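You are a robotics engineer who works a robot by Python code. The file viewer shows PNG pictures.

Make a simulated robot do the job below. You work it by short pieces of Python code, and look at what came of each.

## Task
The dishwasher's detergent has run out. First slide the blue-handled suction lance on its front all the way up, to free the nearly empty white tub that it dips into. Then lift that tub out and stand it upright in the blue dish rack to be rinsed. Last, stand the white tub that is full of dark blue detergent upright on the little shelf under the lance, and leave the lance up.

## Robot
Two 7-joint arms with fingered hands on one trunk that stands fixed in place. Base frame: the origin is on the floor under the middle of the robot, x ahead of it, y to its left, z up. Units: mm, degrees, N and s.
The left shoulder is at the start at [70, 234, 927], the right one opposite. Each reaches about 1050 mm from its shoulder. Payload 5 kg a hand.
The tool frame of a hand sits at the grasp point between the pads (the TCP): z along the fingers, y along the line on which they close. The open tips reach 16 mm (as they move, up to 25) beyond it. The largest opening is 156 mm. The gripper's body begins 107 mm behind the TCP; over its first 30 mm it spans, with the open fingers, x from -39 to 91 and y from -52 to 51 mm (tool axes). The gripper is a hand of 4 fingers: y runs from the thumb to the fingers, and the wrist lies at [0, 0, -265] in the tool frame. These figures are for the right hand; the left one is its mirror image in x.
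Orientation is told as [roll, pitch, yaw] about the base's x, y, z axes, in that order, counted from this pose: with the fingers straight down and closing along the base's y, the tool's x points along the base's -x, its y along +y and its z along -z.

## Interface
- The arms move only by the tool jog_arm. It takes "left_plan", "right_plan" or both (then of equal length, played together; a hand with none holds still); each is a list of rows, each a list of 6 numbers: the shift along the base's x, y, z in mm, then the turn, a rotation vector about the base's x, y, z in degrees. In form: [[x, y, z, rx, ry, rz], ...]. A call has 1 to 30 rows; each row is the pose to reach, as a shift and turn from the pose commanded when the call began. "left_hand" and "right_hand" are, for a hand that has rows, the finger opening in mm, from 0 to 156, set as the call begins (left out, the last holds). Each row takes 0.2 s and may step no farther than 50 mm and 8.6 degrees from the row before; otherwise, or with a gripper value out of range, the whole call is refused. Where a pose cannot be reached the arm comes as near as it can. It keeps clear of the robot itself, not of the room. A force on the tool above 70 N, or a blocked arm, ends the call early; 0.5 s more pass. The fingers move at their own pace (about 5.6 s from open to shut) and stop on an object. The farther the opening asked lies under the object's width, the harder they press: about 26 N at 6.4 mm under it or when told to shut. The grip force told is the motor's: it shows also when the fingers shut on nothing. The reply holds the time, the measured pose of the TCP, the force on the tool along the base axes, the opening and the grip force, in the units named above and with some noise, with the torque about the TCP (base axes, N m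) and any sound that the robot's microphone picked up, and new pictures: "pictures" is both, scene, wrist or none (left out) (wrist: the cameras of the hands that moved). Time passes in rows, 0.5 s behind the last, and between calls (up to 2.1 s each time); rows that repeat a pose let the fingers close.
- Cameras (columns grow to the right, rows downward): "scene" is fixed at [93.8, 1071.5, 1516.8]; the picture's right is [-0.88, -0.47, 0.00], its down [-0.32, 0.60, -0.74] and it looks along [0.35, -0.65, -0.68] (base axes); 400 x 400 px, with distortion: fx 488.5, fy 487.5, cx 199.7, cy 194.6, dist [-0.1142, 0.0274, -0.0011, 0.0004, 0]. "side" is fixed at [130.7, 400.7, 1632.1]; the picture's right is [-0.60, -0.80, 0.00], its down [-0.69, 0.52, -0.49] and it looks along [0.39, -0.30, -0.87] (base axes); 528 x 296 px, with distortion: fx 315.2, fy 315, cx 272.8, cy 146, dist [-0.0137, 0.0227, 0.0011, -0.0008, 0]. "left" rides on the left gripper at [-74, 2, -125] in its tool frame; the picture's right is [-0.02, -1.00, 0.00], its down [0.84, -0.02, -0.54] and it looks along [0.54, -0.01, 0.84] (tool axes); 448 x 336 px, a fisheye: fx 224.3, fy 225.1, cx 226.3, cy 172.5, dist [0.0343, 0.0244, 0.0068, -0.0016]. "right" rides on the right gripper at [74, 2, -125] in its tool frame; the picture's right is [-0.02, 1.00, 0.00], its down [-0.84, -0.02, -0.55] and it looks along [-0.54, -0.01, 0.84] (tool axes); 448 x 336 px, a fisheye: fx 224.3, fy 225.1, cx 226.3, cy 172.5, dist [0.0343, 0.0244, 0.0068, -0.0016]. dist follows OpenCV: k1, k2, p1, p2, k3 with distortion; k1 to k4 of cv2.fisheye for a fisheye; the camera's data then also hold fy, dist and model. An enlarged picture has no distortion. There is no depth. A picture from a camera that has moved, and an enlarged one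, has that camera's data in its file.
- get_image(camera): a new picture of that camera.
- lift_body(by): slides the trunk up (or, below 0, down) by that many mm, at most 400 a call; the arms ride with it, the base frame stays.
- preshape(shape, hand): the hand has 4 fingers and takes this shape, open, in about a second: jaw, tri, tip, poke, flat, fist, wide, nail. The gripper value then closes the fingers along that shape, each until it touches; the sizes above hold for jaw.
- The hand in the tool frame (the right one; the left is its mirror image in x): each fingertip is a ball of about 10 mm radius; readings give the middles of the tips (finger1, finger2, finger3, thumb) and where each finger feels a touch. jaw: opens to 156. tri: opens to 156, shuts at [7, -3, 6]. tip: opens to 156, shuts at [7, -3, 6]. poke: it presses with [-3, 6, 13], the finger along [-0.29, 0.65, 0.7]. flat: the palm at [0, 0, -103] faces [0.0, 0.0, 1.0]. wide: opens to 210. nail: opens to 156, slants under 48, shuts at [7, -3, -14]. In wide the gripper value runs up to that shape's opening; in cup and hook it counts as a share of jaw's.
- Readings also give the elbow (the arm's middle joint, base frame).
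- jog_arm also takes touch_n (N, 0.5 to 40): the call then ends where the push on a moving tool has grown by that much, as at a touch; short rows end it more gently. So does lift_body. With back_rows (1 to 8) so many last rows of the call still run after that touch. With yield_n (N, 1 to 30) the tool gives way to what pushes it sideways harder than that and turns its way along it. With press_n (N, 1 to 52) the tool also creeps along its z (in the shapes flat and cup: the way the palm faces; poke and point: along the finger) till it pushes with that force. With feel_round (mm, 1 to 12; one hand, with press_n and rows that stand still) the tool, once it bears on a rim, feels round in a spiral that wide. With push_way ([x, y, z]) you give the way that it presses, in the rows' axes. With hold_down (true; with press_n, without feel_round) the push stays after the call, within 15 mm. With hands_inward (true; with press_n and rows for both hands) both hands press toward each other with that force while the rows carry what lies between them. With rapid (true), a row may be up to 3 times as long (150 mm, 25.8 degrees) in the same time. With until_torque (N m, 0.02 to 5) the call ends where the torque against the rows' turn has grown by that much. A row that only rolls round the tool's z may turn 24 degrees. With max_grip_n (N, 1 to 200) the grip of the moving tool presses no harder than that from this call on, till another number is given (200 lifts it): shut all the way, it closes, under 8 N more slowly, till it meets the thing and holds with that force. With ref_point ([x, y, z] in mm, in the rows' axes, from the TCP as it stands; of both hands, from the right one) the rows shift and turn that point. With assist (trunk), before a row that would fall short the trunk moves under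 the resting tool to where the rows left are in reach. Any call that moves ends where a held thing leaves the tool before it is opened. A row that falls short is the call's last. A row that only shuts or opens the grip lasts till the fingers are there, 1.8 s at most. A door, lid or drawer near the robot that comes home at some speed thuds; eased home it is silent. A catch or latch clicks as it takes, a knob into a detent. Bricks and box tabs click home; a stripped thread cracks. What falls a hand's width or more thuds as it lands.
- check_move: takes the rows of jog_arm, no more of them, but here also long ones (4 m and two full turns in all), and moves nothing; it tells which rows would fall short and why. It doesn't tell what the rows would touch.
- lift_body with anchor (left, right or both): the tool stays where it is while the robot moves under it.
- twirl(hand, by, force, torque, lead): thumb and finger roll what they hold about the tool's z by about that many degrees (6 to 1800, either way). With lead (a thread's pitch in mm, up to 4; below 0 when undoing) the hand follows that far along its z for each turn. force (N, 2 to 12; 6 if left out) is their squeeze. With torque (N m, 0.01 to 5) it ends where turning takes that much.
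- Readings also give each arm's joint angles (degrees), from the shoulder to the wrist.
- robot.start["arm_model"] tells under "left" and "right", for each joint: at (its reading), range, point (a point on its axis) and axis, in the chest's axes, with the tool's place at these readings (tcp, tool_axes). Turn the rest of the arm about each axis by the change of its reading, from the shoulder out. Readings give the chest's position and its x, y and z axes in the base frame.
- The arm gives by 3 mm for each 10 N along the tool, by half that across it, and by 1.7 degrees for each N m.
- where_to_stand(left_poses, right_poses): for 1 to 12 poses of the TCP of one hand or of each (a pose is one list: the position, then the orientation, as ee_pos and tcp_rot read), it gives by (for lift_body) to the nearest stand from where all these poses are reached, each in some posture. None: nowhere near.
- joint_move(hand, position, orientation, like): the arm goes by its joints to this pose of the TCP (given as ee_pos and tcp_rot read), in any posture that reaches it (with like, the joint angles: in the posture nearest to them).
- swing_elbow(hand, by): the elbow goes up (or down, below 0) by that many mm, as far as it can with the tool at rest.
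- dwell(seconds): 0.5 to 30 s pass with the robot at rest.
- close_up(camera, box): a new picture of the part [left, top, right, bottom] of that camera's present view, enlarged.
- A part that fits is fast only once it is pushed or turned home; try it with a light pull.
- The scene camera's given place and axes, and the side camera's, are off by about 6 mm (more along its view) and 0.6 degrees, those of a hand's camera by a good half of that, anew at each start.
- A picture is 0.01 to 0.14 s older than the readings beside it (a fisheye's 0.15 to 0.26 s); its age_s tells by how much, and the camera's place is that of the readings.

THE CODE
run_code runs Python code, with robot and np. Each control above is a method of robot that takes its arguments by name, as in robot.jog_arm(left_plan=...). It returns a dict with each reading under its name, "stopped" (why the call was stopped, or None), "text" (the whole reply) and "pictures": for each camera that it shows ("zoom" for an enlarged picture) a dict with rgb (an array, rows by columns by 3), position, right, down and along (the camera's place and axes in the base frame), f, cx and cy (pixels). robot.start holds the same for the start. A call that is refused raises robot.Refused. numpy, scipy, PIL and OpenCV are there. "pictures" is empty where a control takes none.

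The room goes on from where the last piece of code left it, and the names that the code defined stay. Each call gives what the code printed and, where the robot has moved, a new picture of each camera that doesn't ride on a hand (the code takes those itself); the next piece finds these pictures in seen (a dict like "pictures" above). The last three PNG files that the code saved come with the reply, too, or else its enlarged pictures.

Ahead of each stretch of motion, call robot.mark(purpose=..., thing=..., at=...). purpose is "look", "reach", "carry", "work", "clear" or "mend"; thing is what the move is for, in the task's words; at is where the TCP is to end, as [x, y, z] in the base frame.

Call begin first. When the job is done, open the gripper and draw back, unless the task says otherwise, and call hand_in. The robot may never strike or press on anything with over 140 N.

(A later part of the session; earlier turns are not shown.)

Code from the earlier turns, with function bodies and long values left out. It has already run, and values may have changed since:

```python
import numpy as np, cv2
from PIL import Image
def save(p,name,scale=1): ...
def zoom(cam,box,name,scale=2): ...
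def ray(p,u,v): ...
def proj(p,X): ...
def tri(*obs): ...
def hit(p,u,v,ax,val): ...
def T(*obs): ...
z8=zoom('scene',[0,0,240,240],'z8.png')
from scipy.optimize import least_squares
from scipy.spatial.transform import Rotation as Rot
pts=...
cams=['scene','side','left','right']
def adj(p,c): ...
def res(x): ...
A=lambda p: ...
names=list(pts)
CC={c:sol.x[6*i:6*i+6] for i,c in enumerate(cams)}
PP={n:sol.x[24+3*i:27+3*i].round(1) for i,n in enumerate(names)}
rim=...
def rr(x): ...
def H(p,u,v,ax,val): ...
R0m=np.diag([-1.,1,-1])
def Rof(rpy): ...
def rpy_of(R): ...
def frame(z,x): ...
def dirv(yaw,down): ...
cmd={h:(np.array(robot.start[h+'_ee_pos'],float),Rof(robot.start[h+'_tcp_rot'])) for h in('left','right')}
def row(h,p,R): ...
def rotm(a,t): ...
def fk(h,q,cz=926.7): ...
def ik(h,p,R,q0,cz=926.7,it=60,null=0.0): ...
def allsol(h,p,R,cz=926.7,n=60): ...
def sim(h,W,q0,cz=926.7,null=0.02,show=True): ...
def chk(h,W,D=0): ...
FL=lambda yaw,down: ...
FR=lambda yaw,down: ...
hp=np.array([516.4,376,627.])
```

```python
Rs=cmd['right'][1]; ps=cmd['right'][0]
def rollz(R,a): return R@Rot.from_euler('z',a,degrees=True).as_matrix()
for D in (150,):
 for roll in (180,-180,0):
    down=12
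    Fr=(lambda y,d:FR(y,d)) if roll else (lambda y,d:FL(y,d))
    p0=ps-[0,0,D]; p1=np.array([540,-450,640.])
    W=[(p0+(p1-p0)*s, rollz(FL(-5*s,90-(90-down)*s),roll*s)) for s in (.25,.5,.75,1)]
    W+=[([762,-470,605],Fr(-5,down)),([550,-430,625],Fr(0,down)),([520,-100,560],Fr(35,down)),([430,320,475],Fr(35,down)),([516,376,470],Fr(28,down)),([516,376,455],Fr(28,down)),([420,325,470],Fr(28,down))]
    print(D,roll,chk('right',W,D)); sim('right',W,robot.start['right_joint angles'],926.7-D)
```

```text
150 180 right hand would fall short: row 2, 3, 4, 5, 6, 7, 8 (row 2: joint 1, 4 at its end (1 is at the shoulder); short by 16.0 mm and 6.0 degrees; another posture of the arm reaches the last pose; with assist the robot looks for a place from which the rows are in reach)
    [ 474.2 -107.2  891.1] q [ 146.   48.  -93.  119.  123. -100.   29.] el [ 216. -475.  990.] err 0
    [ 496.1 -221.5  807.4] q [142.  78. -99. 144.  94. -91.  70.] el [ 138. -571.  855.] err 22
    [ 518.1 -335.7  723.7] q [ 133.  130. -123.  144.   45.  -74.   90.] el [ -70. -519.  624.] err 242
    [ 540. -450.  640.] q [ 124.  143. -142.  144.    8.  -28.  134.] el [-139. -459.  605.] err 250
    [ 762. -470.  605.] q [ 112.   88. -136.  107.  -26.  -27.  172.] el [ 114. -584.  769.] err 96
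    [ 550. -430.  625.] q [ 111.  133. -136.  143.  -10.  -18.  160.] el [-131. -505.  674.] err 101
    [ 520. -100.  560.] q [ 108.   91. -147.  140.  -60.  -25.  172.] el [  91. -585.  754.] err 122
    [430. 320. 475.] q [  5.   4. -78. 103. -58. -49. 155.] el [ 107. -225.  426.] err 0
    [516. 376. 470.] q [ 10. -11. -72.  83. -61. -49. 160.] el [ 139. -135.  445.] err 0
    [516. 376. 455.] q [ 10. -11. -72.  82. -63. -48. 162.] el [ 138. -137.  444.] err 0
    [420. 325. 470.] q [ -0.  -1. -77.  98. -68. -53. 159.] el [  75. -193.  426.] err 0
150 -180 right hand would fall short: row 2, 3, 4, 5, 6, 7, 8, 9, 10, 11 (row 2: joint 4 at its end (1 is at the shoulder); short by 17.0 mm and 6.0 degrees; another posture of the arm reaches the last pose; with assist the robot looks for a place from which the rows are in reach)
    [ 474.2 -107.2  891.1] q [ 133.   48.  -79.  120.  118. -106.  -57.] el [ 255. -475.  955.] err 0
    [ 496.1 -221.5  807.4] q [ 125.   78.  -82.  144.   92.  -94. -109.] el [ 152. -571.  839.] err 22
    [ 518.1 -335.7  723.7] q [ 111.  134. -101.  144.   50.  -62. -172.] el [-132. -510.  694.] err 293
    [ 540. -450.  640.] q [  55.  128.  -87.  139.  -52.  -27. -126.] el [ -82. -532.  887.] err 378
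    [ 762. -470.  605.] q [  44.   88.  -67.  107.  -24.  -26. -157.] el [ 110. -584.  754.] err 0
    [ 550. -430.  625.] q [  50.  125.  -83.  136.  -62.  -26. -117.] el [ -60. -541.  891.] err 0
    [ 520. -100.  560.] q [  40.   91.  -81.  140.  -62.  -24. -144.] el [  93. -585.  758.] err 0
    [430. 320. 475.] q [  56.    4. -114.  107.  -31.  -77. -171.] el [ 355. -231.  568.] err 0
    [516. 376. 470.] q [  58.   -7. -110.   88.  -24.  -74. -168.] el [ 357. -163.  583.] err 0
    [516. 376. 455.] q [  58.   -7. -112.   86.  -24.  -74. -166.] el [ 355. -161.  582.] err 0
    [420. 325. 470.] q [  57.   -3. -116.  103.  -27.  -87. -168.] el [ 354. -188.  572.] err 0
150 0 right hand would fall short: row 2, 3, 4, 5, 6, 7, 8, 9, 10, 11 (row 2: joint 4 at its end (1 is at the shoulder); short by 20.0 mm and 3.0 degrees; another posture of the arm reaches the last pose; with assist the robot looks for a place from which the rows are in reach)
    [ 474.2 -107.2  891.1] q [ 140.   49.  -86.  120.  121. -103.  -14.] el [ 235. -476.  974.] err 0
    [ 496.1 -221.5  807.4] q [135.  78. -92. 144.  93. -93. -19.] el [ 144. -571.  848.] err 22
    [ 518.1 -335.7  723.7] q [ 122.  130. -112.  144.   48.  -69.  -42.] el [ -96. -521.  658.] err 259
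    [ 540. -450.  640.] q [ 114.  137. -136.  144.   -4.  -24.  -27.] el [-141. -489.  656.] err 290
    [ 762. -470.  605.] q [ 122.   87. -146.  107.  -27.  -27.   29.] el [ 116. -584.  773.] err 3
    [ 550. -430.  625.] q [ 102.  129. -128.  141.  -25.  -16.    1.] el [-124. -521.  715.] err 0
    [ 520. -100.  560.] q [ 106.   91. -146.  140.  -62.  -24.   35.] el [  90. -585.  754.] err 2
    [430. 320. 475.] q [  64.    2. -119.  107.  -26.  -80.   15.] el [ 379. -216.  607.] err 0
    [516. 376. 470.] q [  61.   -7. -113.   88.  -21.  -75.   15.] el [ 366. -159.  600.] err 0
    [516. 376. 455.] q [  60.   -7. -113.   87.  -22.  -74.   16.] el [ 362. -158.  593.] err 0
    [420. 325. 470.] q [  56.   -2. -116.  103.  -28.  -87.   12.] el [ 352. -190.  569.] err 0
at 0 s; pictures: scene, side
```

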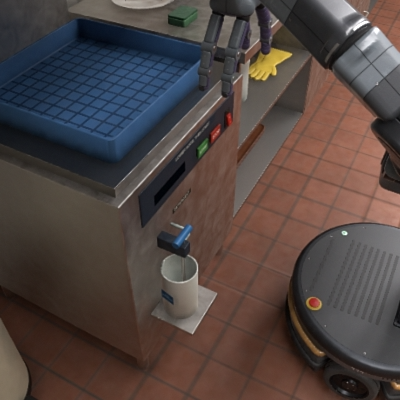

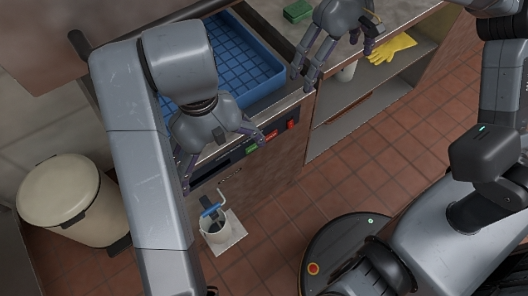

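```python
qr0=np.array(robot.start['right_joint angles'])
for j5 in (-160,-120,-90,-45,0,45,90,120,140,160):
    P=fk('right',[0,0,0,144,j5,0,0])[2]; print(j5,round(np.linalg.norm(P[5]-P[1])),end='; ')
print()
for D in (120,):
  for down in (10,20):
    cz=926.7-D
    Rg=FR(22,down); pg=np.array([762,-470,605.]); pre=pg-240*dirv(22,0)+[0,0,50]
    print('down',down,pre)
    ss=allsol('right',pre,Rg,cz,80)
    for q,e in ss:
        W=[(pg,Rg),(pg+[0,0,20],Rg),([530,-480,625],FR(35,down)),([510,-250,540],FR(50,down)),([490,0,480],FR(50,down)),([430,310,475],FR(35,down)),([516,376,470],FR(28,down)),([516,376,455],FR(28,down)),([420,325,470],FR(28,down))]
        qe,w=sim('right',W,q,cz,show=False)
        print('  ',q,e,'->',qe.round(0),'%.0f'%w)
```

```text
-160 296; -120 262; -90 253; -45 273; 0 316; 45 354; 90 369; 120 362; 140 351; 160 335; 
down 10 [ 539.5 -559.9  655. ]
   [-16.4  24.9  56.6 122.1  93.8 -69.7  47.1] [   1.  -406.4  507. ] -> [-63. -23. -55. 106.  -1.   2.  28.] 237
   [  34.9   -0.5   68.4  120.4   54.5 -115.    35.5] [ 281.5 -261.4  525.5] -> [-63. -23. -55. 106.  -1.   2.  28.] 237
   [-37.7  37.3  59.6 121.5 110.5 -51.6  42.9] [ -76.9 -469.1  589. ] -> [-63. -23. -55. 106.  -1.   2.  28.] 237
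   [ 139.5  141.2 -119.6  121.4  112.9  -49.6   41.9] [ -83.6 -475.8  601.4] -> [  49.   -0. -101.  109.  149.   84.   -5.] 228
   [-66.   49.4  71.3 119.  138.3 -36.2  27.4] [-112.5 -520.9  713.9] -> [ 11.   4. -77. 111. 127.  60. -30.] 0
   [ 104.5  127.8 -103.5  117.5  149.2  -33.6   19.8] [-112.  -530.8  751.6] -> [  49.   -0. -101.  109.  149.   84.   -5.] 228
   [  63.6  122.7  -80.6  109.8 -164.   -34.7  -15.4] [ -72.8 -546.9  883.7] -> [  47.   -0. -113.   97.  -38.  -82. -170.] 45
   [  43.4  123.7  -70.5  106.8 -144.7  -40.2  -29.3] [ -38.  -543.1  937.3] -> [  47.   -0. -113.   97.  -38.  -82. -170.] 46
   [ 125.3   14.2  115.3  103.9  -60.  -107.6  -43.9] [ 350.7 -348.6  987.6] -> [ 170.  -23.  147.  136.  164. -111.   36.] 1097
   [   5.4  132.8  -56.9  103.3 -113.1  -58.1  -46.8] [  67.7 -510.3 1025.8] -> [ -42.  -22.  -45.   97. -139.  -10. -172.] 130
   [146.9  27.2 123.2 102.6 -81.  -88.5 -50.8] [ 249.4 -418.7 1048.1] -> [ 170.  -23.  147.  136.  164. -111.   36.] 1097
   [ 170.    40.4  125.3  102.7 -100.7  -68.8  -50.5] [ 132.5 -481.9 1049.8] -> [ 170.  -23.  147.  136.  164. -111.   36.] 1097
   [-23.5 147.  -55.1 102.5 -89.4 -79.9 -51.5] [ 199.4 -447.6 1056. ] -> [ -66.  147.   45.  136.   -9. -115. -129.] 614
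   [   7.7   12.8   63.   102.7 -101.8   91.3 -152.3] [ 129.9 -339.8  475.6] -> [ -42.  -22.  -45.   97. -139.  -10. -172.] 122
   [ -13.6   25.3   54.6  102.6  -82.    71.4 -151.6] [  16.7 -407.9  504.7] -> [ -42.  -22.  -45.   97. -139.  -10. -172.] 123
   [ 153.6  147.  -128.1  103.1  -69.3   60.1 -154.8] [ -36.3 -446.7  546.5] -> [  58.   -4. -121.   99.  -29.  -87. -162.] 331
   [ 124.5  133.  -126.6  106.5  -37.1   40.9 -172. ] [ -99.9 -508.8  665.9] -> [  58.   -4. -121.   99.  -29.  -87. -162.] 331
   [ -55.5   47.    53.4  106.5  -37.1   40.9 -172. ] [ -99.9 -508.8  665.9] -> [ -42.  -22.  -45.   97. -139.  -10. -172.] 130
   [  86.3  124.3 -110.6  114.2    9.5   32.   153.4] [-102.6 -541.3  806.3] -> [  48.    0. -100.  109.  148.   83.   -7.] 0
   [ 50.4 124.1 -88.  119.4  45.3  37.4 127.7] [ -60.  -542.9  916. ] -> [ 35.   3. -92. 110. 139.  76. -15.] 0
   [ 21.7 129.2 -70.7 121.3  66.2  48.9 116. ] [   7.  -525.5  994.7] -> [ 20.   4. -83. 111. 131.  67. -24.] 0
   [154.5  29.7 125.3 122.   96.1  82.8 110.6] [ 213.  -431.3 1061.9] -> [170. -23. 147. 144. 164.  89. 100.] 976
   [-20.  147.  -55.4 122.   92.4  77.9 110.3] [ 183.4 -447.7 1063.5] -> [ 11.   4. -77. 111. 127.  60. -29.] 0
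down 20 [ 539.5 -559.9  655. ]
   [  13.7   12.6   56.9  122.5   66.1 -102.4   49.1] [ 167.6 -337.   483.7] -> [-19. -11. -66.  97. -71. -43. 142.] 19
   [-14.6  29.2  55.5 123.2  86.3 -76.6  54.9] [  14.2 -428.9  518.2] -> [-19. -11. -66.  97. -71. -43. 142.] 27
   [ 149.7  142.2 -121.5  123.2   96.4  -63.3   54.6] [ -46.1 -471.2  573.2] -> [  4.  -2. -80.  98. -56. -61. 155.] 242
   [-39.1  42.   61.4 123.  102.1 -56.7  53.5] [ -70.  -490.2  609.3] -> [-19. -11. -66.  97. -71. -43. 142.] 32
   [-66.   51.1  74.2 121.9 121.1 -41.1  45.5] [-105.2 -526.9  718.9] -> [-19. -11. -66.  97. -71. -43. 142.] 33
   [ 112.   128.5 -104.6  121.8  122.6  -40.2   44.7] [-106.  -528.6  726.4] -> [-66. 147.  80. 144. 164. 115.   5.] 634
   [ 69.9 124.2 -78.2 116.5 164.  -30.1  16.2] [ -87.7 -542.4  871.8] -> [-66. 147.  80. 144. 164. 115.   5.] 634
   [ 119.     5.2  108.1  105.2  -58.3 -107.6  -36.5] [ 379.  -296.6  965.8] -> [170. -23. 147. 144.  10. -76. -83.] 1040
   [  38.3  127.5  -61.8  110.  -157.7  -34.2  -13.1] [ -35.9 -530.2  966. ] -> [ -66.  147.   69.  136. -164.  115.   41.] 590
   [  20.8  132.2  -55.9  107.  -137.4  -41.1  -27.4] [  10.8 -512.3 1014.9] -> [ -66.  147.   69.  136. -164.  115.   41.] 590
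   [  -2.1  142.   -52.8  104.5 -113.5  -55.6  -40.2] [  99.8 -470.5 1066.7] -> [ -66.  147.   47.  139.    4. -115. -124.] 592
   [150.4  22.  122.8 103.7 -87.9 -79.5 -45.1] [ 241.7 -391.  1072.1] -> [170. -23. 147. 144.  10. -76. -83.] 1040
   [   3.2   20.5   59.5  104.  -104.    91.7 -145.2] [ 104.8 -383.6  489.2] -> [ -61.  -23.  -43.  106. -164.    4. -164.] 241
   [ -18.4   33.5   54.8  103.7  -85.    72.2 -143.6] [   0.3 -450.2  537. ] -> [ -61.  -23.  -43.  106. -164.    4. -164.] 241
   [ 150.7  140.6 -125.3  104.   -75.7   63.4 -145.2] [ -37.7 -477.2  575.4] -> [  70.   -7. -123.  105.   -8.  -88. -158.] 232
   [ -47.7   47.3   57.3  105.1  -59.9   50.8 -151.3] [ -79.  -510.7  647.2] -> [ -61.  -23.  -43.  106. -164.    4. -164.] 241
   [ 108.9  126.4 -115.   107.5  -38.4   39.4 -163.9] [-100.  -534.   733.8] -> [  70.   -7. -123.  105.   -8.  -88. -158.] 232
   [ 69.8 124.  -95.7 114.4   4.1  30.3 164.4] [ -89.8 -543.3  862. ] -> [  4.  -2. -80.  98. -56. -61. 155.] 242
   [ 45.2 127.  -80.9 119.1  33.5  31.9 142.3] [ -57.5 -533.9  941.1] -> [  4.  -2. -80.  98. -56. -61. 155.] 242
   [127.5   7.3 119.5 122.5 113.2 101.7 122. ] [ 353.9 -307.  1003.6] -> [170. -23. 147. 144. 164.  82. 109.] 979
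   [ -7.7 147.  -57.7 123.1  81.3  60.6 117.2] [ 125.  -448.3 1081.5] -> [-66. 147.  80. 144. 164. 115.   5.] 634
at 0 s; pictures: none, as the robot has not moved
```

```python
from scipy.ndimage import gaussian_filter1d
last=robot.start
def path(h,W,v=40,w=7,blend=35,n=None,start=None):
    """smooth, eased poses through waypoints W"""
    p0,Ra=start or cmd[h]; P=[np.array(p0,float)];Q=[Rot.from_matrix(Ra).as_quat()]
    for p,R in W:
        p=np.array(p,float);rv=Rot.from_matrix(R@Ra.T).as_rotvec();m=int(max(np.linalg.norm(p-p0),np.degrees(np.linalg.norm(rv))*v/w,2))
        for s in np.linspace(0,1,m+1)[1:]:
            P.append(p0+s*(p-p0));q=(Rot.from_rotvec(s*rv)*Rot.from_matrix(Ra)).as_quat();Q.append(q if q@Q[-1]>0 else -q)
        p0,Ra=p,R
    Z=np.hstack([P,Q]);L=len(Z)
    if blend and len(W)>1:
        k=min(L-1,int(4*blend));Zp=np.vstack([2*Z[0]-Z[k:0:-1],Z,2*Z[-1]-Z[-2:-k-2:-1]]);Z=gaussian_filter1d(Zp,blend,axis=0,mode='nearest')[k:k+L]
        Z[-1]=np.r_[P[-1],Q[-1]]
    def prof(n):
        e=min(4,n/2);t=np.arange(n)+.5;s=np.sin(np.pi/2*np.clip(np.minimum(t,n-t)/e,0,1));return np.cumsum(s)/s.sum(),s.max()/s.sum()
    if n is None:
        n=2
        while prof(n)[1]*L>v:n+=1
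    out=[]
    for s in prof(n)[0]:
        z=np.array([np.interp(s*(L-1),np.arange(L),Z[:,j]) for j in range(7)]);out.append((z[:3],Rot.from_quat(z[3:]).as_matrix()))
    return out
def status(r,h):
    print('t',r['time_s'],'stopped:',r['stopped'])
    for k in('ee_pos','tcp_rot','contact_force','ft_torque','width','grasp_force','joint angles','elbow'): print(' ',k,r.get(h+'_'+k),end=';')
    print(' chest',r.get('chest position'))
    for k in r:
        if k not in robot.start: print(' ',k,':',r[k])
def run(h,poses,**kw):
    global last
    r=robot.jog_arm(**{h+'_plan':[row(h,p,R) for p,R in poses]},**kw); last=r
    if r['stopped']: cmd[h]=(np.array(r[h+'_ee_pos'],float),Rof(r[h+'_tcp_rot']))
    else: cmd[h]=(np.array(poses[-1][0],float),poses[-1][1])
    status(r,h);return r
def lift(by,**kw):
    global last
    z0=last['chest position'][2]; r=robot.lift_body(by=by,**kw); last=r
    dz=r['chest position'][2]-z0
    for h in cmd:
        if kw.get('anchor') not in (h,'both'): cmd[h]=(cmd[h][0]+[0,0,dz],cmd[h][1])
    return r
cmd['left']=(np.array([423.6,326.3,1086.5]),R0m.copy()); cmd['right']=(np.array([452.2,7.1,1125.3]),R0m.copy())
Rl=frame(dirv(0,60),[0,1,0]); pre=hp-45*Rl[:,2]
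robot.mark(purpose='reach',thing='blue handle of the suction lance',at=[float(v) for v in hp])
r=lift(-120); status(r,'left'); print(cmd['left'][0])
ps_=path('left',[(hp-110*Rl[:,2],Rl),(pre,Rl)],blend=25); print(len(ps_)); c=chk('left',ps_); print(c)
if 'every' in c:
    r=run('left',ps_,left_hand=50,pictures='wrist'); save(r['pictures']['left'],'l1.png',2)
```

```text
t 2.0 stopped: None
  ee_pos [423.1, 325.9, 967.1];  tcp_rot [0.0, -0.1, -0.1];  contact_force [0.0, -0.3, 0.5];  ft_torque [0.0, -0.01, -0.02];  width 156.0;  grasp_force 0.0;  joint angles [4.4, 129.5, 26.8, 91.7, -45.3, 113.3, -70.4];  elbow [81.9, 494.8, 1043.1]; chest [-0.7, 1.2, 806.9]
[423.6 326.3 966.7]
18
every row is in reach
t 6.4 stopped: None
  ee_pos [493.9, 374.6, 665.1];  tcp_rot [29.9, 0.0, -89.9];  contact_force [-0.1, 0.2, 0.0];  ft_torque [-0.04, 0.02, -0.03];  width 49.6;  grasp_force 0.1;  joint angles [59.2, 112.4, -48.2, 130.3, -85.3, 64.8, -155.0];  elbow [-15.8, 567.6, 883.6]; chest [0.2, -0.8, 807.5]
  left joints allow a turn about the tool's z of : [10.0, -330.0]
at 6 s; pictures: scene, side, l1.png
```

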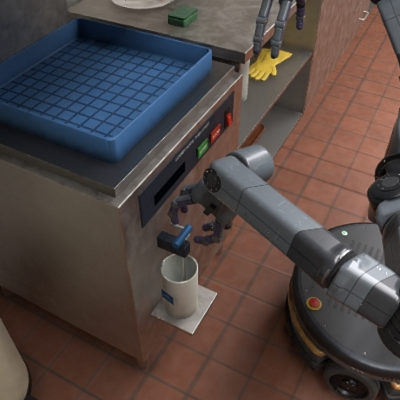

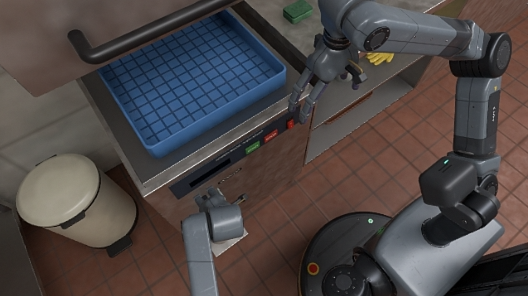

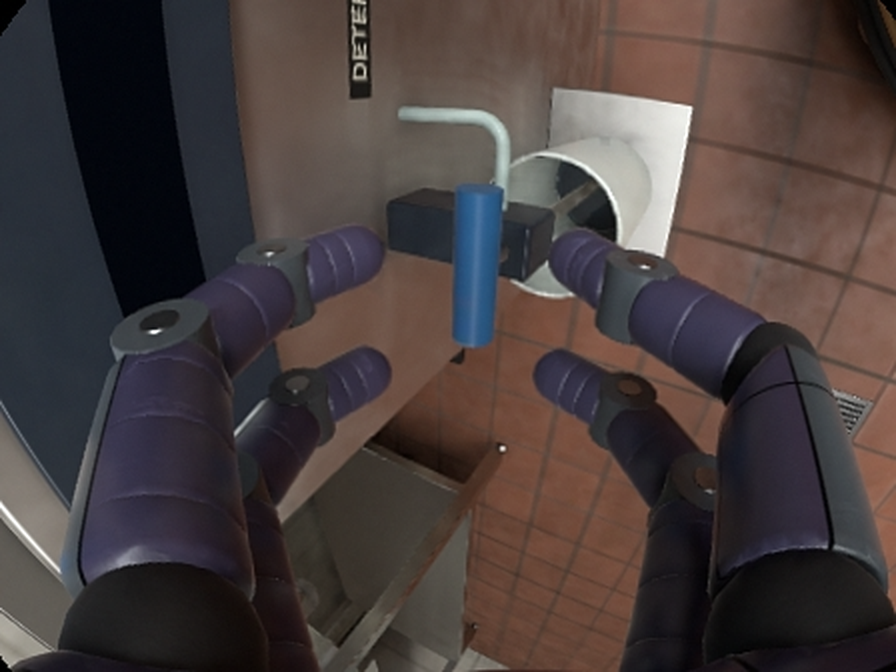

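```python
def zoom(cam,box,name,scale=2):
    r=robot.close_up(camera=cam,box=box); z=r['pictures']['zoom']; z['cam']=cam; save(z,name,scale); return z
print(last['left_fingertips'])
z14=zoom('left',[180,25,355,190],'z14.png')
z15=zoom('side',[20,0,320,200],'z15.png')
z16=zoom('scene',[140,140,300,300],'z16.png')
```

```text
[[-21.3, 34.3, 6.3], [22.5, 34.5, 6.5], [22.0, -33.9, 5.7], [-21.4, -34.3, 6.6]]
at 6 s; pictures: z14.png, z15.png, z16.png
```

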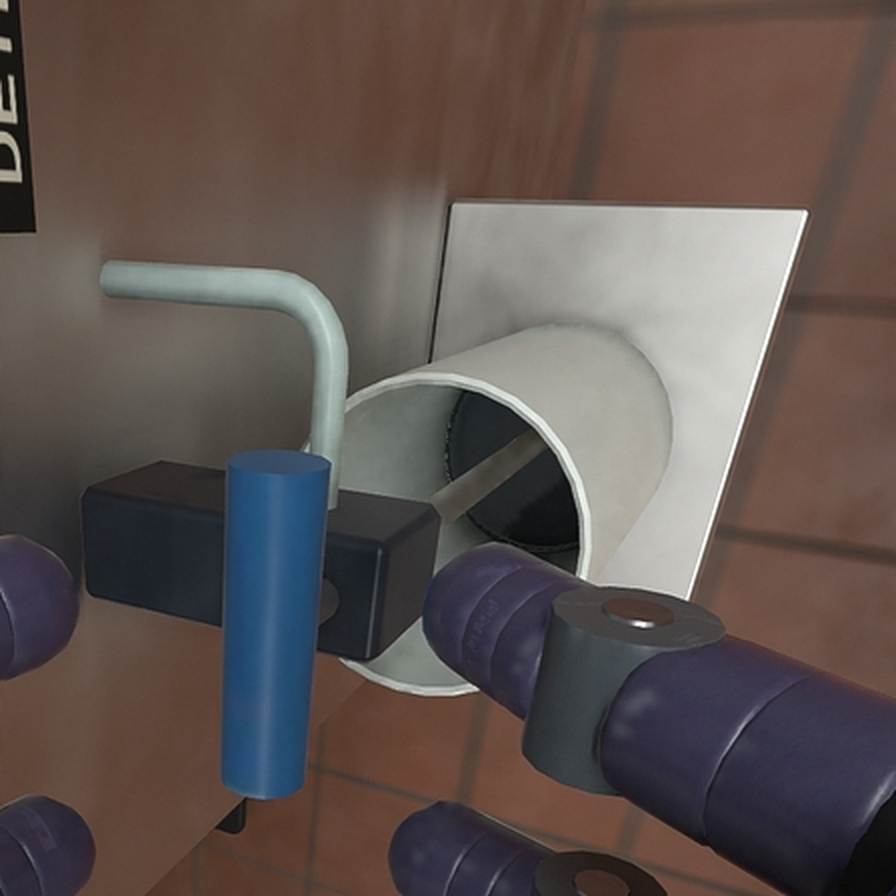

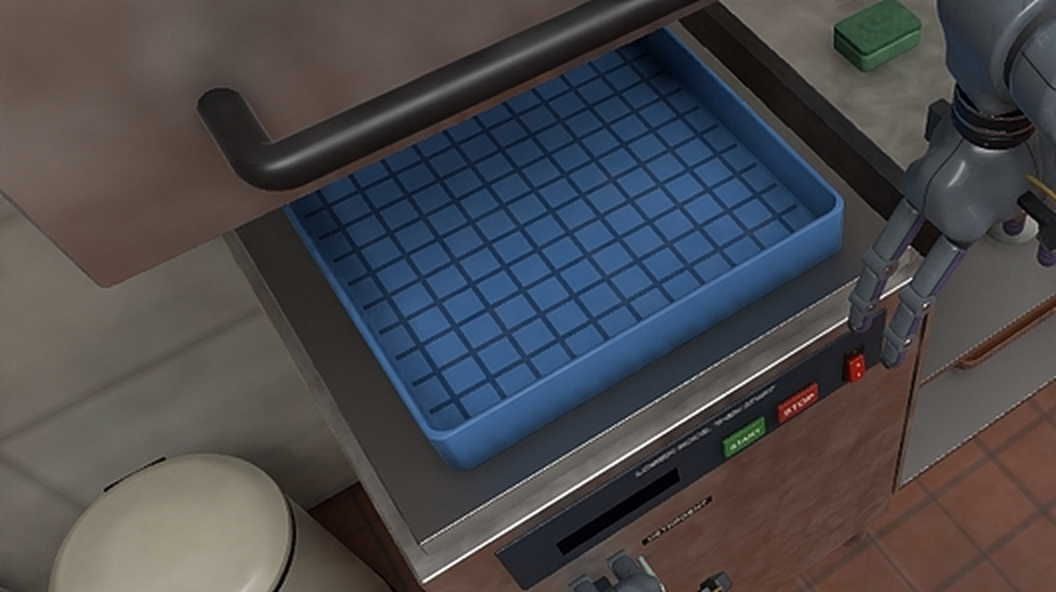

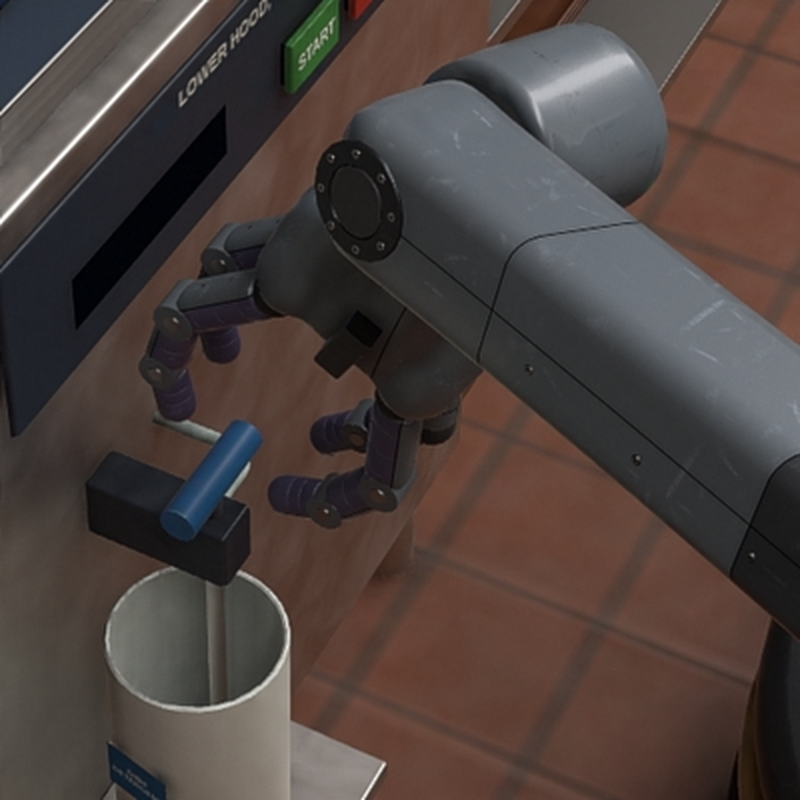

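```python
def adj(p,c):
    q=dict(p);B=np.stack([p['right'],p['down'],p['along']],1);Bn=B@Rot.from_rotvec(np.radians(c[3:])).as_matrix()
    q['position']=p['position']+B@c[:3]
    q['right'],q['down'],q['along']=Bn.T
    return q
for n,o in {'sh_br':(452,204),'sh_fr':(806,210),'hose':(103,278),'h_r':(279,461),'h_l':(262,786),'b_br':(84,492),'b_bl':(88,592),'b_fr':(384,546),'b_fl':(371,658),'lab_bl':(36,232)}.items(): pts[n].append((z14,)+o)
pts['dw_tl']=[(z15,424,581),(z8,405,692)]
pts['deck_tl']=[(z15,420,544),(z8,392,630)]
pts['rack_fl']=[(z15,440,437),(z8,381,473)]
pts['panel_tl']=[(z15,496,553),(z8,472,654)]
pts['panel_bl']=[(z15,524,590),(z8,483,759)]
def bundle():
    global names,CC,PP
    names=list(pts)
    X0=np.concatenate([np.zeros(24)]+[T(*pts[n])[0] for n in names])
    sol=least_squares(res,X0,loss='soft_l1')
    CC={c:sol.x[6*i:6*i+6] for i,c in enumerate(cams)}
    for c in cams: print(c,[round(v,2) for v in CC[c].tolist()])
    PP={n:sol.x[24+3*i:27+3*i].round(1) for i,n in enumerate(names)}
    for n in names: print(n,PP[n], T(*[(adj(p,CC[p['cam']]),u,v) for p,u,v in pts[n]])[1])
bundle()
rim+=[(z14,430,373),(z14,593,545),(z14,540,415),(z14,440,696),(z14,370,680),(z14,360,393)]
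s=least_squares(rr,[516,375,520,50]);print(s.x,np.round(s.fun,1))
L1=last['pictures']['left'];L1['cam']='left'
print('knuckle',H(A(z16),172,322,1,376+35),H(A(z16),152,371,1,376+35),H(A(L1),160,320,1,376-35))
```

```text
scene [-6.98, 0.38, -5.5, -0.83, -0.04, -0.14]
side [-2.09, 2.7, -1.19, -0.41, -0.48, -0.14]
left [-5.29, 0.17, 6.81, 0.38, 0.02, 0.25]
right [-2.4, 0.73, 0.11, 0.02, -0.06, -0.5]
sh_fl [452.  457.  313.8] [0.5, 0.7, 1.0, 0.4]
sh_fr [452.5 301.8 313.8] [0.9, 0.3, 0.8, 0.2, 0.4]
sh_br [588.  302.2 313.7] [0.2, 0.2, 0.4, 0.2]
sh_bl [588.  457.7 313.9] [0.3, 0.3, 0.1]
h_l [519.1 415.6 610.9] [1.6, 0.3, 0.4, 0.7, 0.8]
h_r [519.8 345.  609.7] [1.0, 0.5, 0.2, 0.4, 0.3]
b_bl [587.8 393.4 582.9] [0.3, 0.6, 0.6, 0.2, 0.8]
b_br [588.4 366.7 581.8] [0.4, 0.3, 0.6, 0.3, 0.5]
b_fl [506.7 392.9 581.8] [0.7, 0.7, 1.1, 0.4, 0.2]
b_fr [506.6 366.2 582.2] [0.3, 0.4, 0.4, 0.1, 0.2]
hose [589.9 320.3 565.9] [0.6, 0.4, 0.3, 0.5, 0.9]
dw_tr [ 592.5 -113.   799.4] [0.3, 0.4, 0.2, 0.2]
ct_tl [ 602.3 -148.2  849.2] [0.6, 0.2, 0.1, 0.4]
ct_bl [ 602.7 -152.   812.6] [0.6, 0.8, 1.4]
panel_tr [587.9 -46.  779. ] [0.4, 0.3, 0.1]
panel_br [587.9 -46.2 669.2] [0.4, 0.4]
mid_r [  635.6 -1046.2   438.5] [0.4, 0.4]
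low_r [  629.3 -1046.     99.6] [0.7, 0.7]
rack_fr [658.8 -31.6 896.1] [0.6, 0.6]
lab_tr [589.7 211.  606.4] [0.6, 0.6, 0.9]
lab_bl [589.  310.2 592. ] [0.9, 0.2, 0.2, 0.1, 0.9]
dw_tl [594.3 514.5 794.1] [0.4, 0.4]
deck_tl [611.8 497.4 827.6] [0.1, 0.1]
rack_fl [658.9 429.8 893.1] [0.4, 0.4]
panel_tl [588.4 447.3 775.3] [0.8, 0.8]
panel_bl [588.6 448.3 669.6] [0.7, 0.7]
[524.6 392.9 495.2  49.3] [-0.2  1.5  0.1 -1.7  0.1  0.5 -0.4  0.1  0.6 -1.4 -1.1  0.5  0.7 -0.8
  0.7 -0.5 -0.2 -0.5  0.4 -0.1  0.4  0.7 -0.6 -0.8  0.6 -0.9  0.2  0.8
  0.7  0.2  0.3 -0.2]
knuckle [519.6 411.  747.3] [532.  411.  709.4] [519.5 341.  742.8]
at 6 s; pictures: none, as the robot has not moved
```

```python
from PIL import ImageDraw
def tips(r,h): return np.array(r[h+'_ee_pos'])+np.array(r[h+'_fingertips'])@Rof(r[h+'_tcp_rot']).T
def sphere(p,c,rad):
    d=c-p['position'];D=np.linalg.norm(d);d/=D;a=np.cross(d,[0.3,0.2,1]);a/=np.linalg.norm(a);b=np.cross(d,a);t=np.linspace(0,2*np.pi,40)[:,None]
    return c+rad*D/np.sqrt(D*D-rad*rad)*(np.cos(t)*a+np.sin(t)*b)
def overlay(p,items,name,sc=2):
    im=Image.fromarray(p['rgb'].astype('uint8')).resize((p['rgb'].shape[1]*sc,p['rgb'].shape[0]*sc),Image.LANCZOS);d=ImageDraw.Draw(im)
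    for cam,X,col in items: d.line([tuple(v) for v in (proj(cam,X)+.5)*sc-.5],fill=col,width=1)
    im.save(name)
tp=tips(last,'left');print(tp)
z17=zoom('left',[140,80,330,230],'z17.png')
for z,n in((z16,'o1.png'),(z17,'o2.png')):
    overlay(z,[(z,sphere(z,c,10),'yellow') for c in tp]+[(A(z),sphere(A(z),c,10),'red') for c in tp],n)
```

```text
[[526.8 353.4 676.7]
 [527.  397.2 676.7]
 [467.3 396.6 643.3]
 [467.5 353.2 642.3]]
at 6 s; pictures: z17.png, o1.png, o2.png
```

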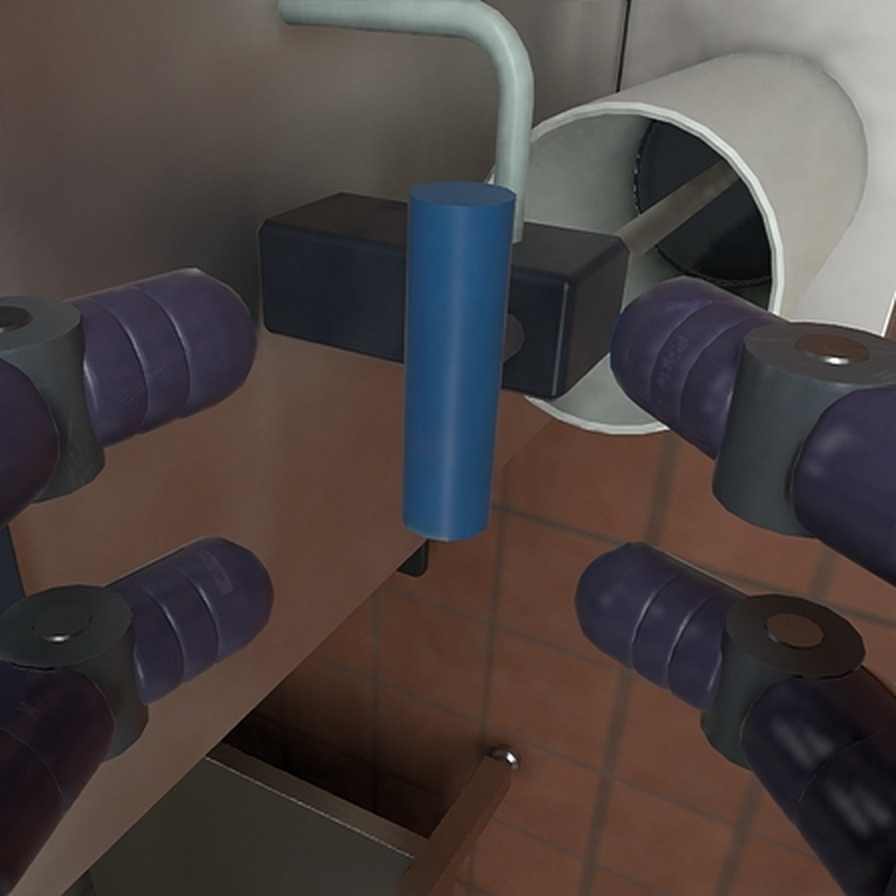

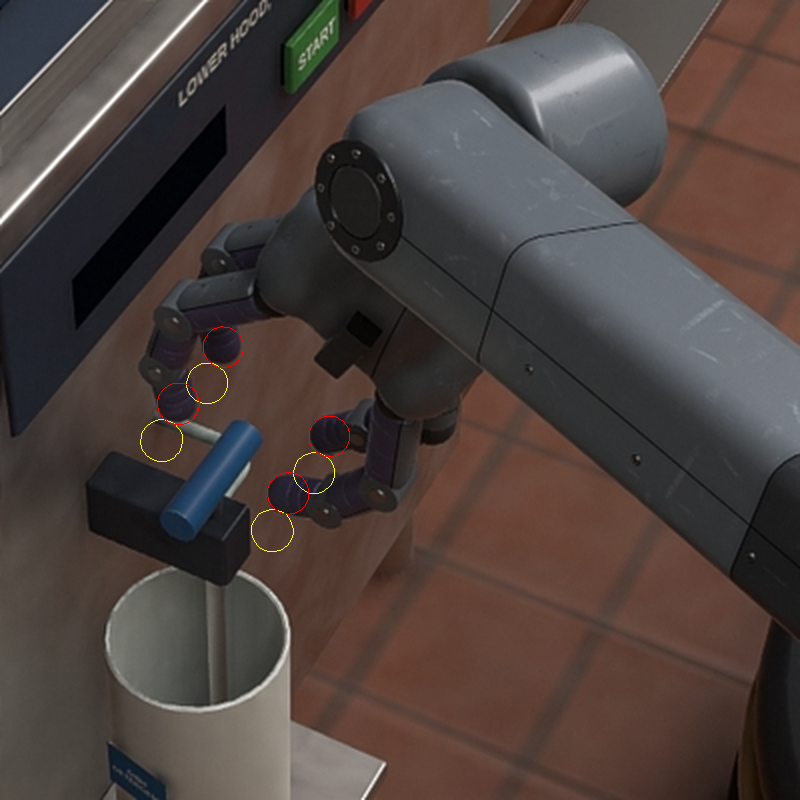

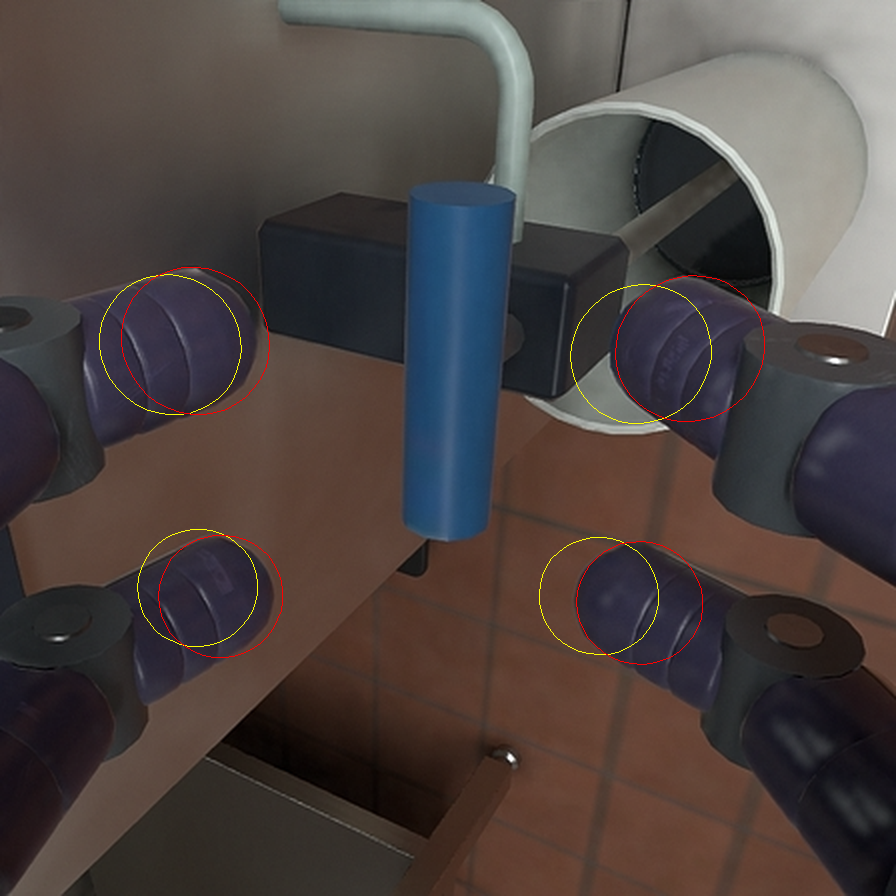

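```python
hp=np.array([519.3,380.5,610.5]); g=hp-2*Rl[:,2]
robot.mark(purpose='reach',thing='blue handle of the suction lance',at=[float(v) for v in g])
r=run('left',path('left',[(g,Rl)],v=20),left_hand=42)
if not r['stopped'] and np.linalg.norm(r['left_contact_force'])<5:
    r=run('left',[(g,Rl)],left_hand=12,pictures='wrist'); save(r['pictures']['left'],'l2.png',2); print(r['left_fingertips'])
z18=zoom('scene',[140,180,260,300],'z18.png')
```

```text
t 7.9 stopped: None
  ee_pos [518.0, 381.5, 611.0];  tcp_rot [30.0, 0.0, -89.9];  contact_force [0.2, -0.3, 0.2];  ft_torque [0.02, -0.01, 0.0];  width 41.3;  grasp_force 0.0;  joint angles [54.5, 108.7, -51.8, 128.1, -92.1, 59.3, -153.2];  elbow [11.1, 574.4, 875.3]; chest [0.3, -0.8, 807.4]
  left joints allow a turn about the tool's z of : [10.0, -320.0]
t 9.2 stopped: None
  ee_pos [518.5, 381.5, 610.2];  tcp_rot [29.9, 0.0, -90.0];  contact_force [3.3, 0.2, 0.4];  ft_torque [0.03, 0.01, -0.08];  width 17.1;  grasp_force 19.8;  joint angles [54.4, 108.5, -51.8, 128.0, -92.2, 59.2, -153.2];  elbow [10.4, 575.2, 873.4]; chest [0.6, -0.6, 807.4]
  left_mean force : [1.77, 0.0, 0.25]
  left_touch : [[-22.3, 10.6, 4.3], [22.0, 10.5, 3.5], [22.5, -8.7, 3.5], [-21.8, -9.2, 4.2]]
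  right_mean force : [-0.11, 0.19, 0.08]
  left joints allow a turn about the tool's z of : [10.0, -320.0]
[[-22.7, 16.7, 4.9], [21.8, 16.9, 5.0], [21.9, -15.6, 4.9], [-21.7, -14.1, 5.0]]
at 9 s; pictures: scene, side, l2.png, z18.png
```

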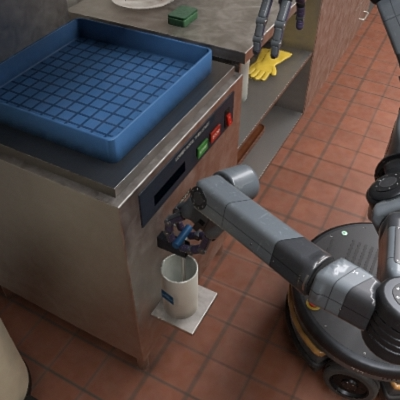

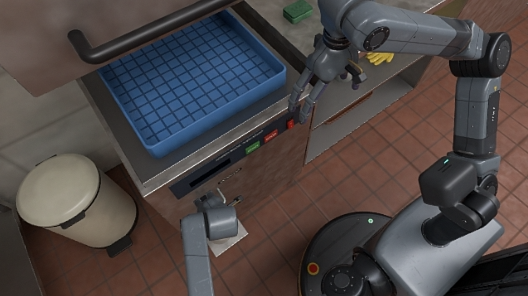

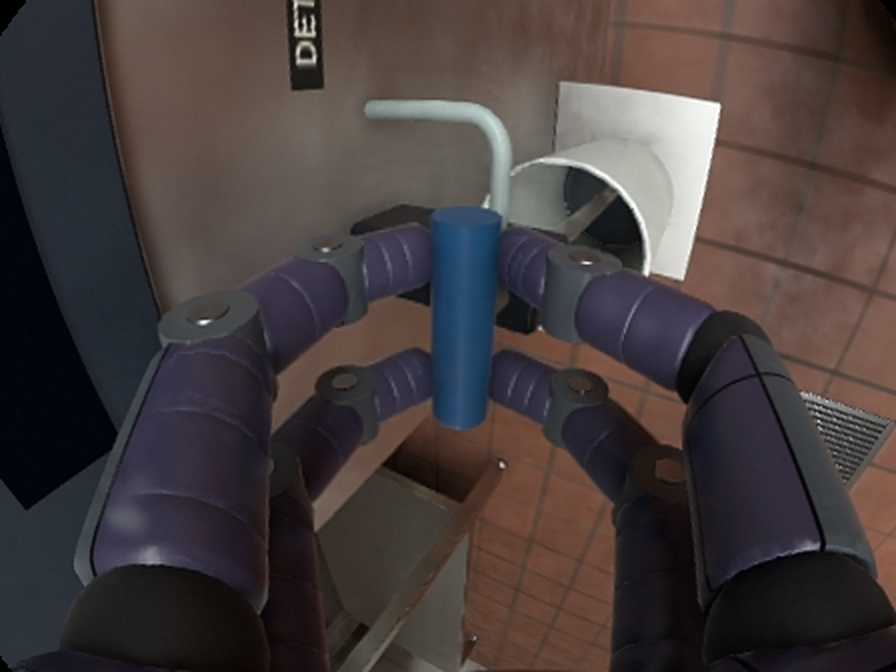

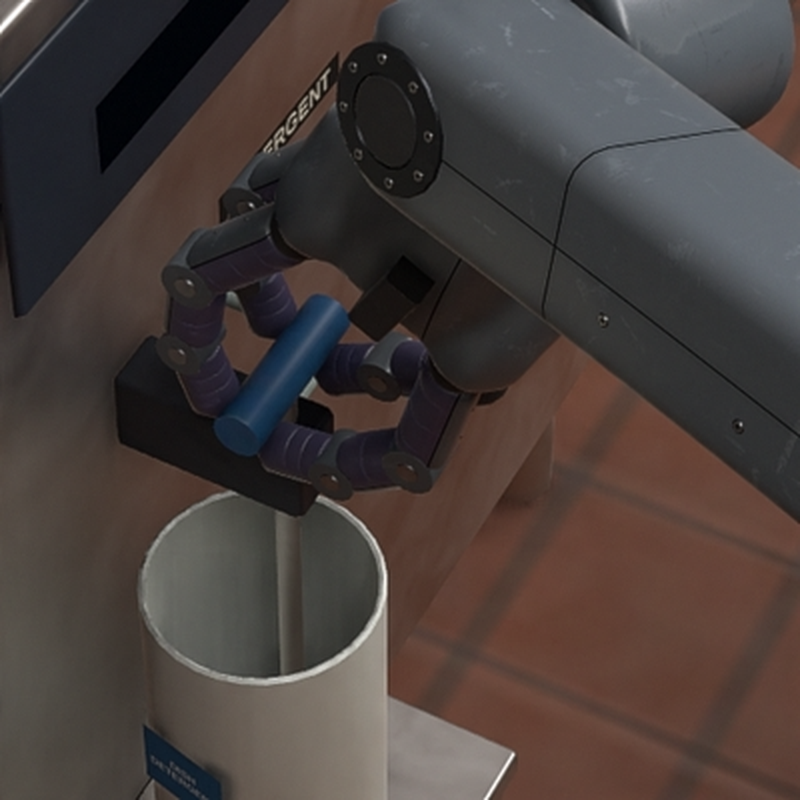

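```python
robot.mark(purpose='work',thing='suction lance, slide it all the way up',at=[float(g[0]),float(g[1]),float(g[2]+190)])
print(chk('left',[(g+[0,0,z],Rl) for z in (60,120,180,230)]))
r=run('left',path('left',[(g+[0.4,0,130],Rl)],v=16),left_hand=8,pictures='wrist'); save(r['pictures']['left'],'l2.png',2); print(r['left_fingertips'])
z18=zoom('scene',[110,160,280,330],'z18.png')
```

```text
every row is in reach
t 11.9 stopped: None
  ee_pos [518.6, 381.0, 740.1];  tcp_rot [29.9, 0.0, -89.9];  contact_force [-0.2, 1.2, -5.6];  ft_torque [0.01, 0.02, -0.02];  width 17.1;  grasp_force 25.8;  joint angles [60.2, 103.4, -37.8, 122.0, -83.7, 78.3, -156.1];  elbow [27.0, 575.7, 857.4]; chest [-0.1, 0.5, 806.3]
  left_touch : [[-21.9, 10.1, 3.2], [21.5, 10.4, 2.4], [22.5, -8.7, 3.4], [-21.9, -8.9, 3.5]]
  left joints allow a turn about the tool's z of : [10.0, -330.0]
[[-21.6, 16.7, 4.9], [22.5, 15.5, 5.4], [21.9, -15.6, 4.9], [-21.7, -14.1, 5.0]]
at 12 s; pictures: scene, side, l2.png, z18.png
```

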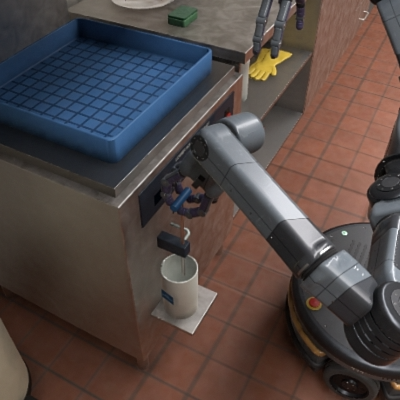

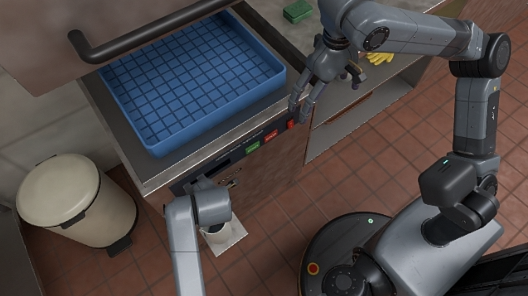

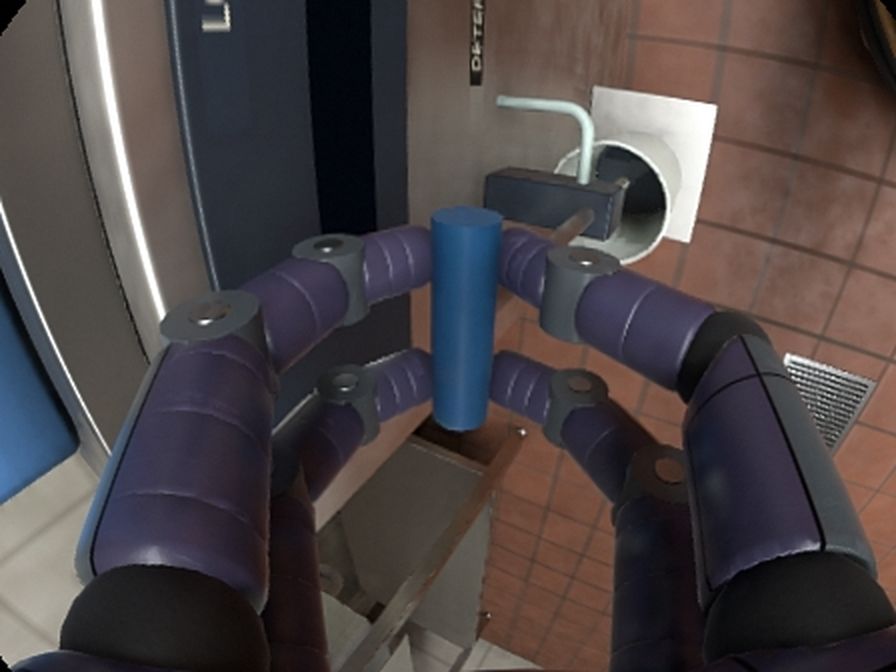

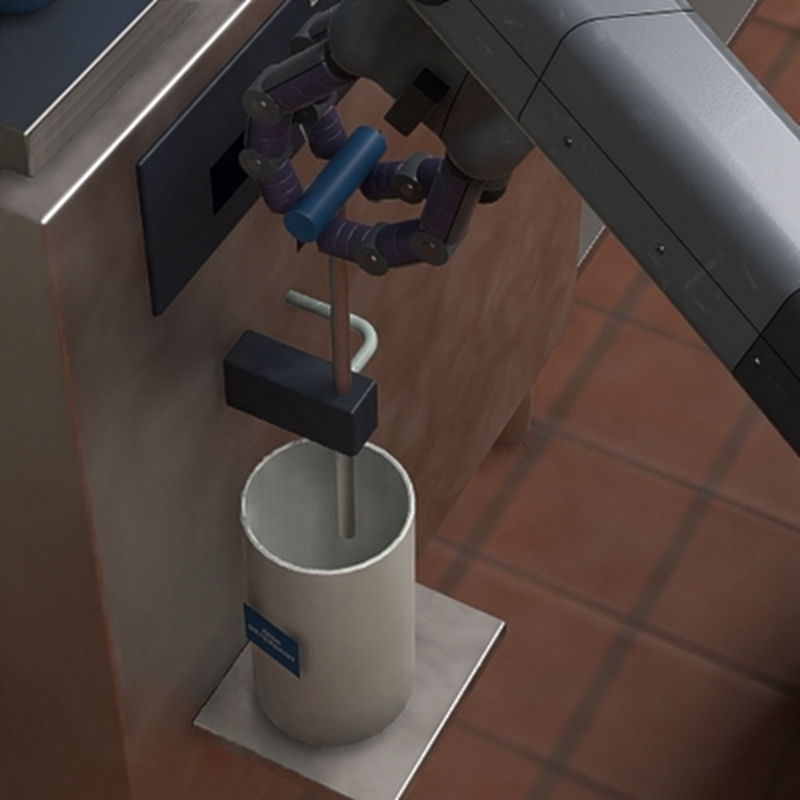

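```python
print('tip',H(A(z18),347,535,1,380))
p0=cmd['left'][0].copy()
r=run('left',[(p0+[0,0,5*(i+1)],Rl) for i in range(22)],touch_n=9,pictures='wrist'); save(r['pictures']['left'],'l2.png',2); print(r['left_fingertips'])
z18=zoom('scene',[110,140,280,330],'z18.png')
```

```text
tip [520.6 380.  452.8]
t 15.9 stopped: stopped in row 17 (left hand): the force on the tool changed by as much as was asked; the commanded pose now lies on the row's line, as far along as the tool got
  ee_pos [519.8, 382.1, 815.7];  tcp_rot [29.5, 0.1, -90.0];  contact_force [1.4, -3.0, -7.7];  ft_torque [0.02, 0.05, -0.03];  width 17.1;  grasp_force 26.2;  joint angles [61.9, 92.2, -26.3, 115.1, -85.8, 94.7, -155.9];  elbow [87.4, 584.0, 832.8]; chest [0.1, 0.3, 806.4]
  left_touch : [[-22.3, 10.2, 2.2], [22.8, 9.9, 3.5], [21.8, -10.0, 2.7], [-22.0, -9.3, 2.7]]
  left joints allow a turn about the tool's z of : [10.0, -330.0]
  stopped in row 17 (left hand) : the force on the tool changed by as much as was asked; the commanded pose now lies on the row's line, as far along as the tool got
[[-21.6, 16.7, 4.9], [22.5, 15.5, 5.4], [22.4, -16.4, 5.2], [-21.7, -14.1, 5.0]]
at 16 s; pictures: scene, side, l2.png, z18.png
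```

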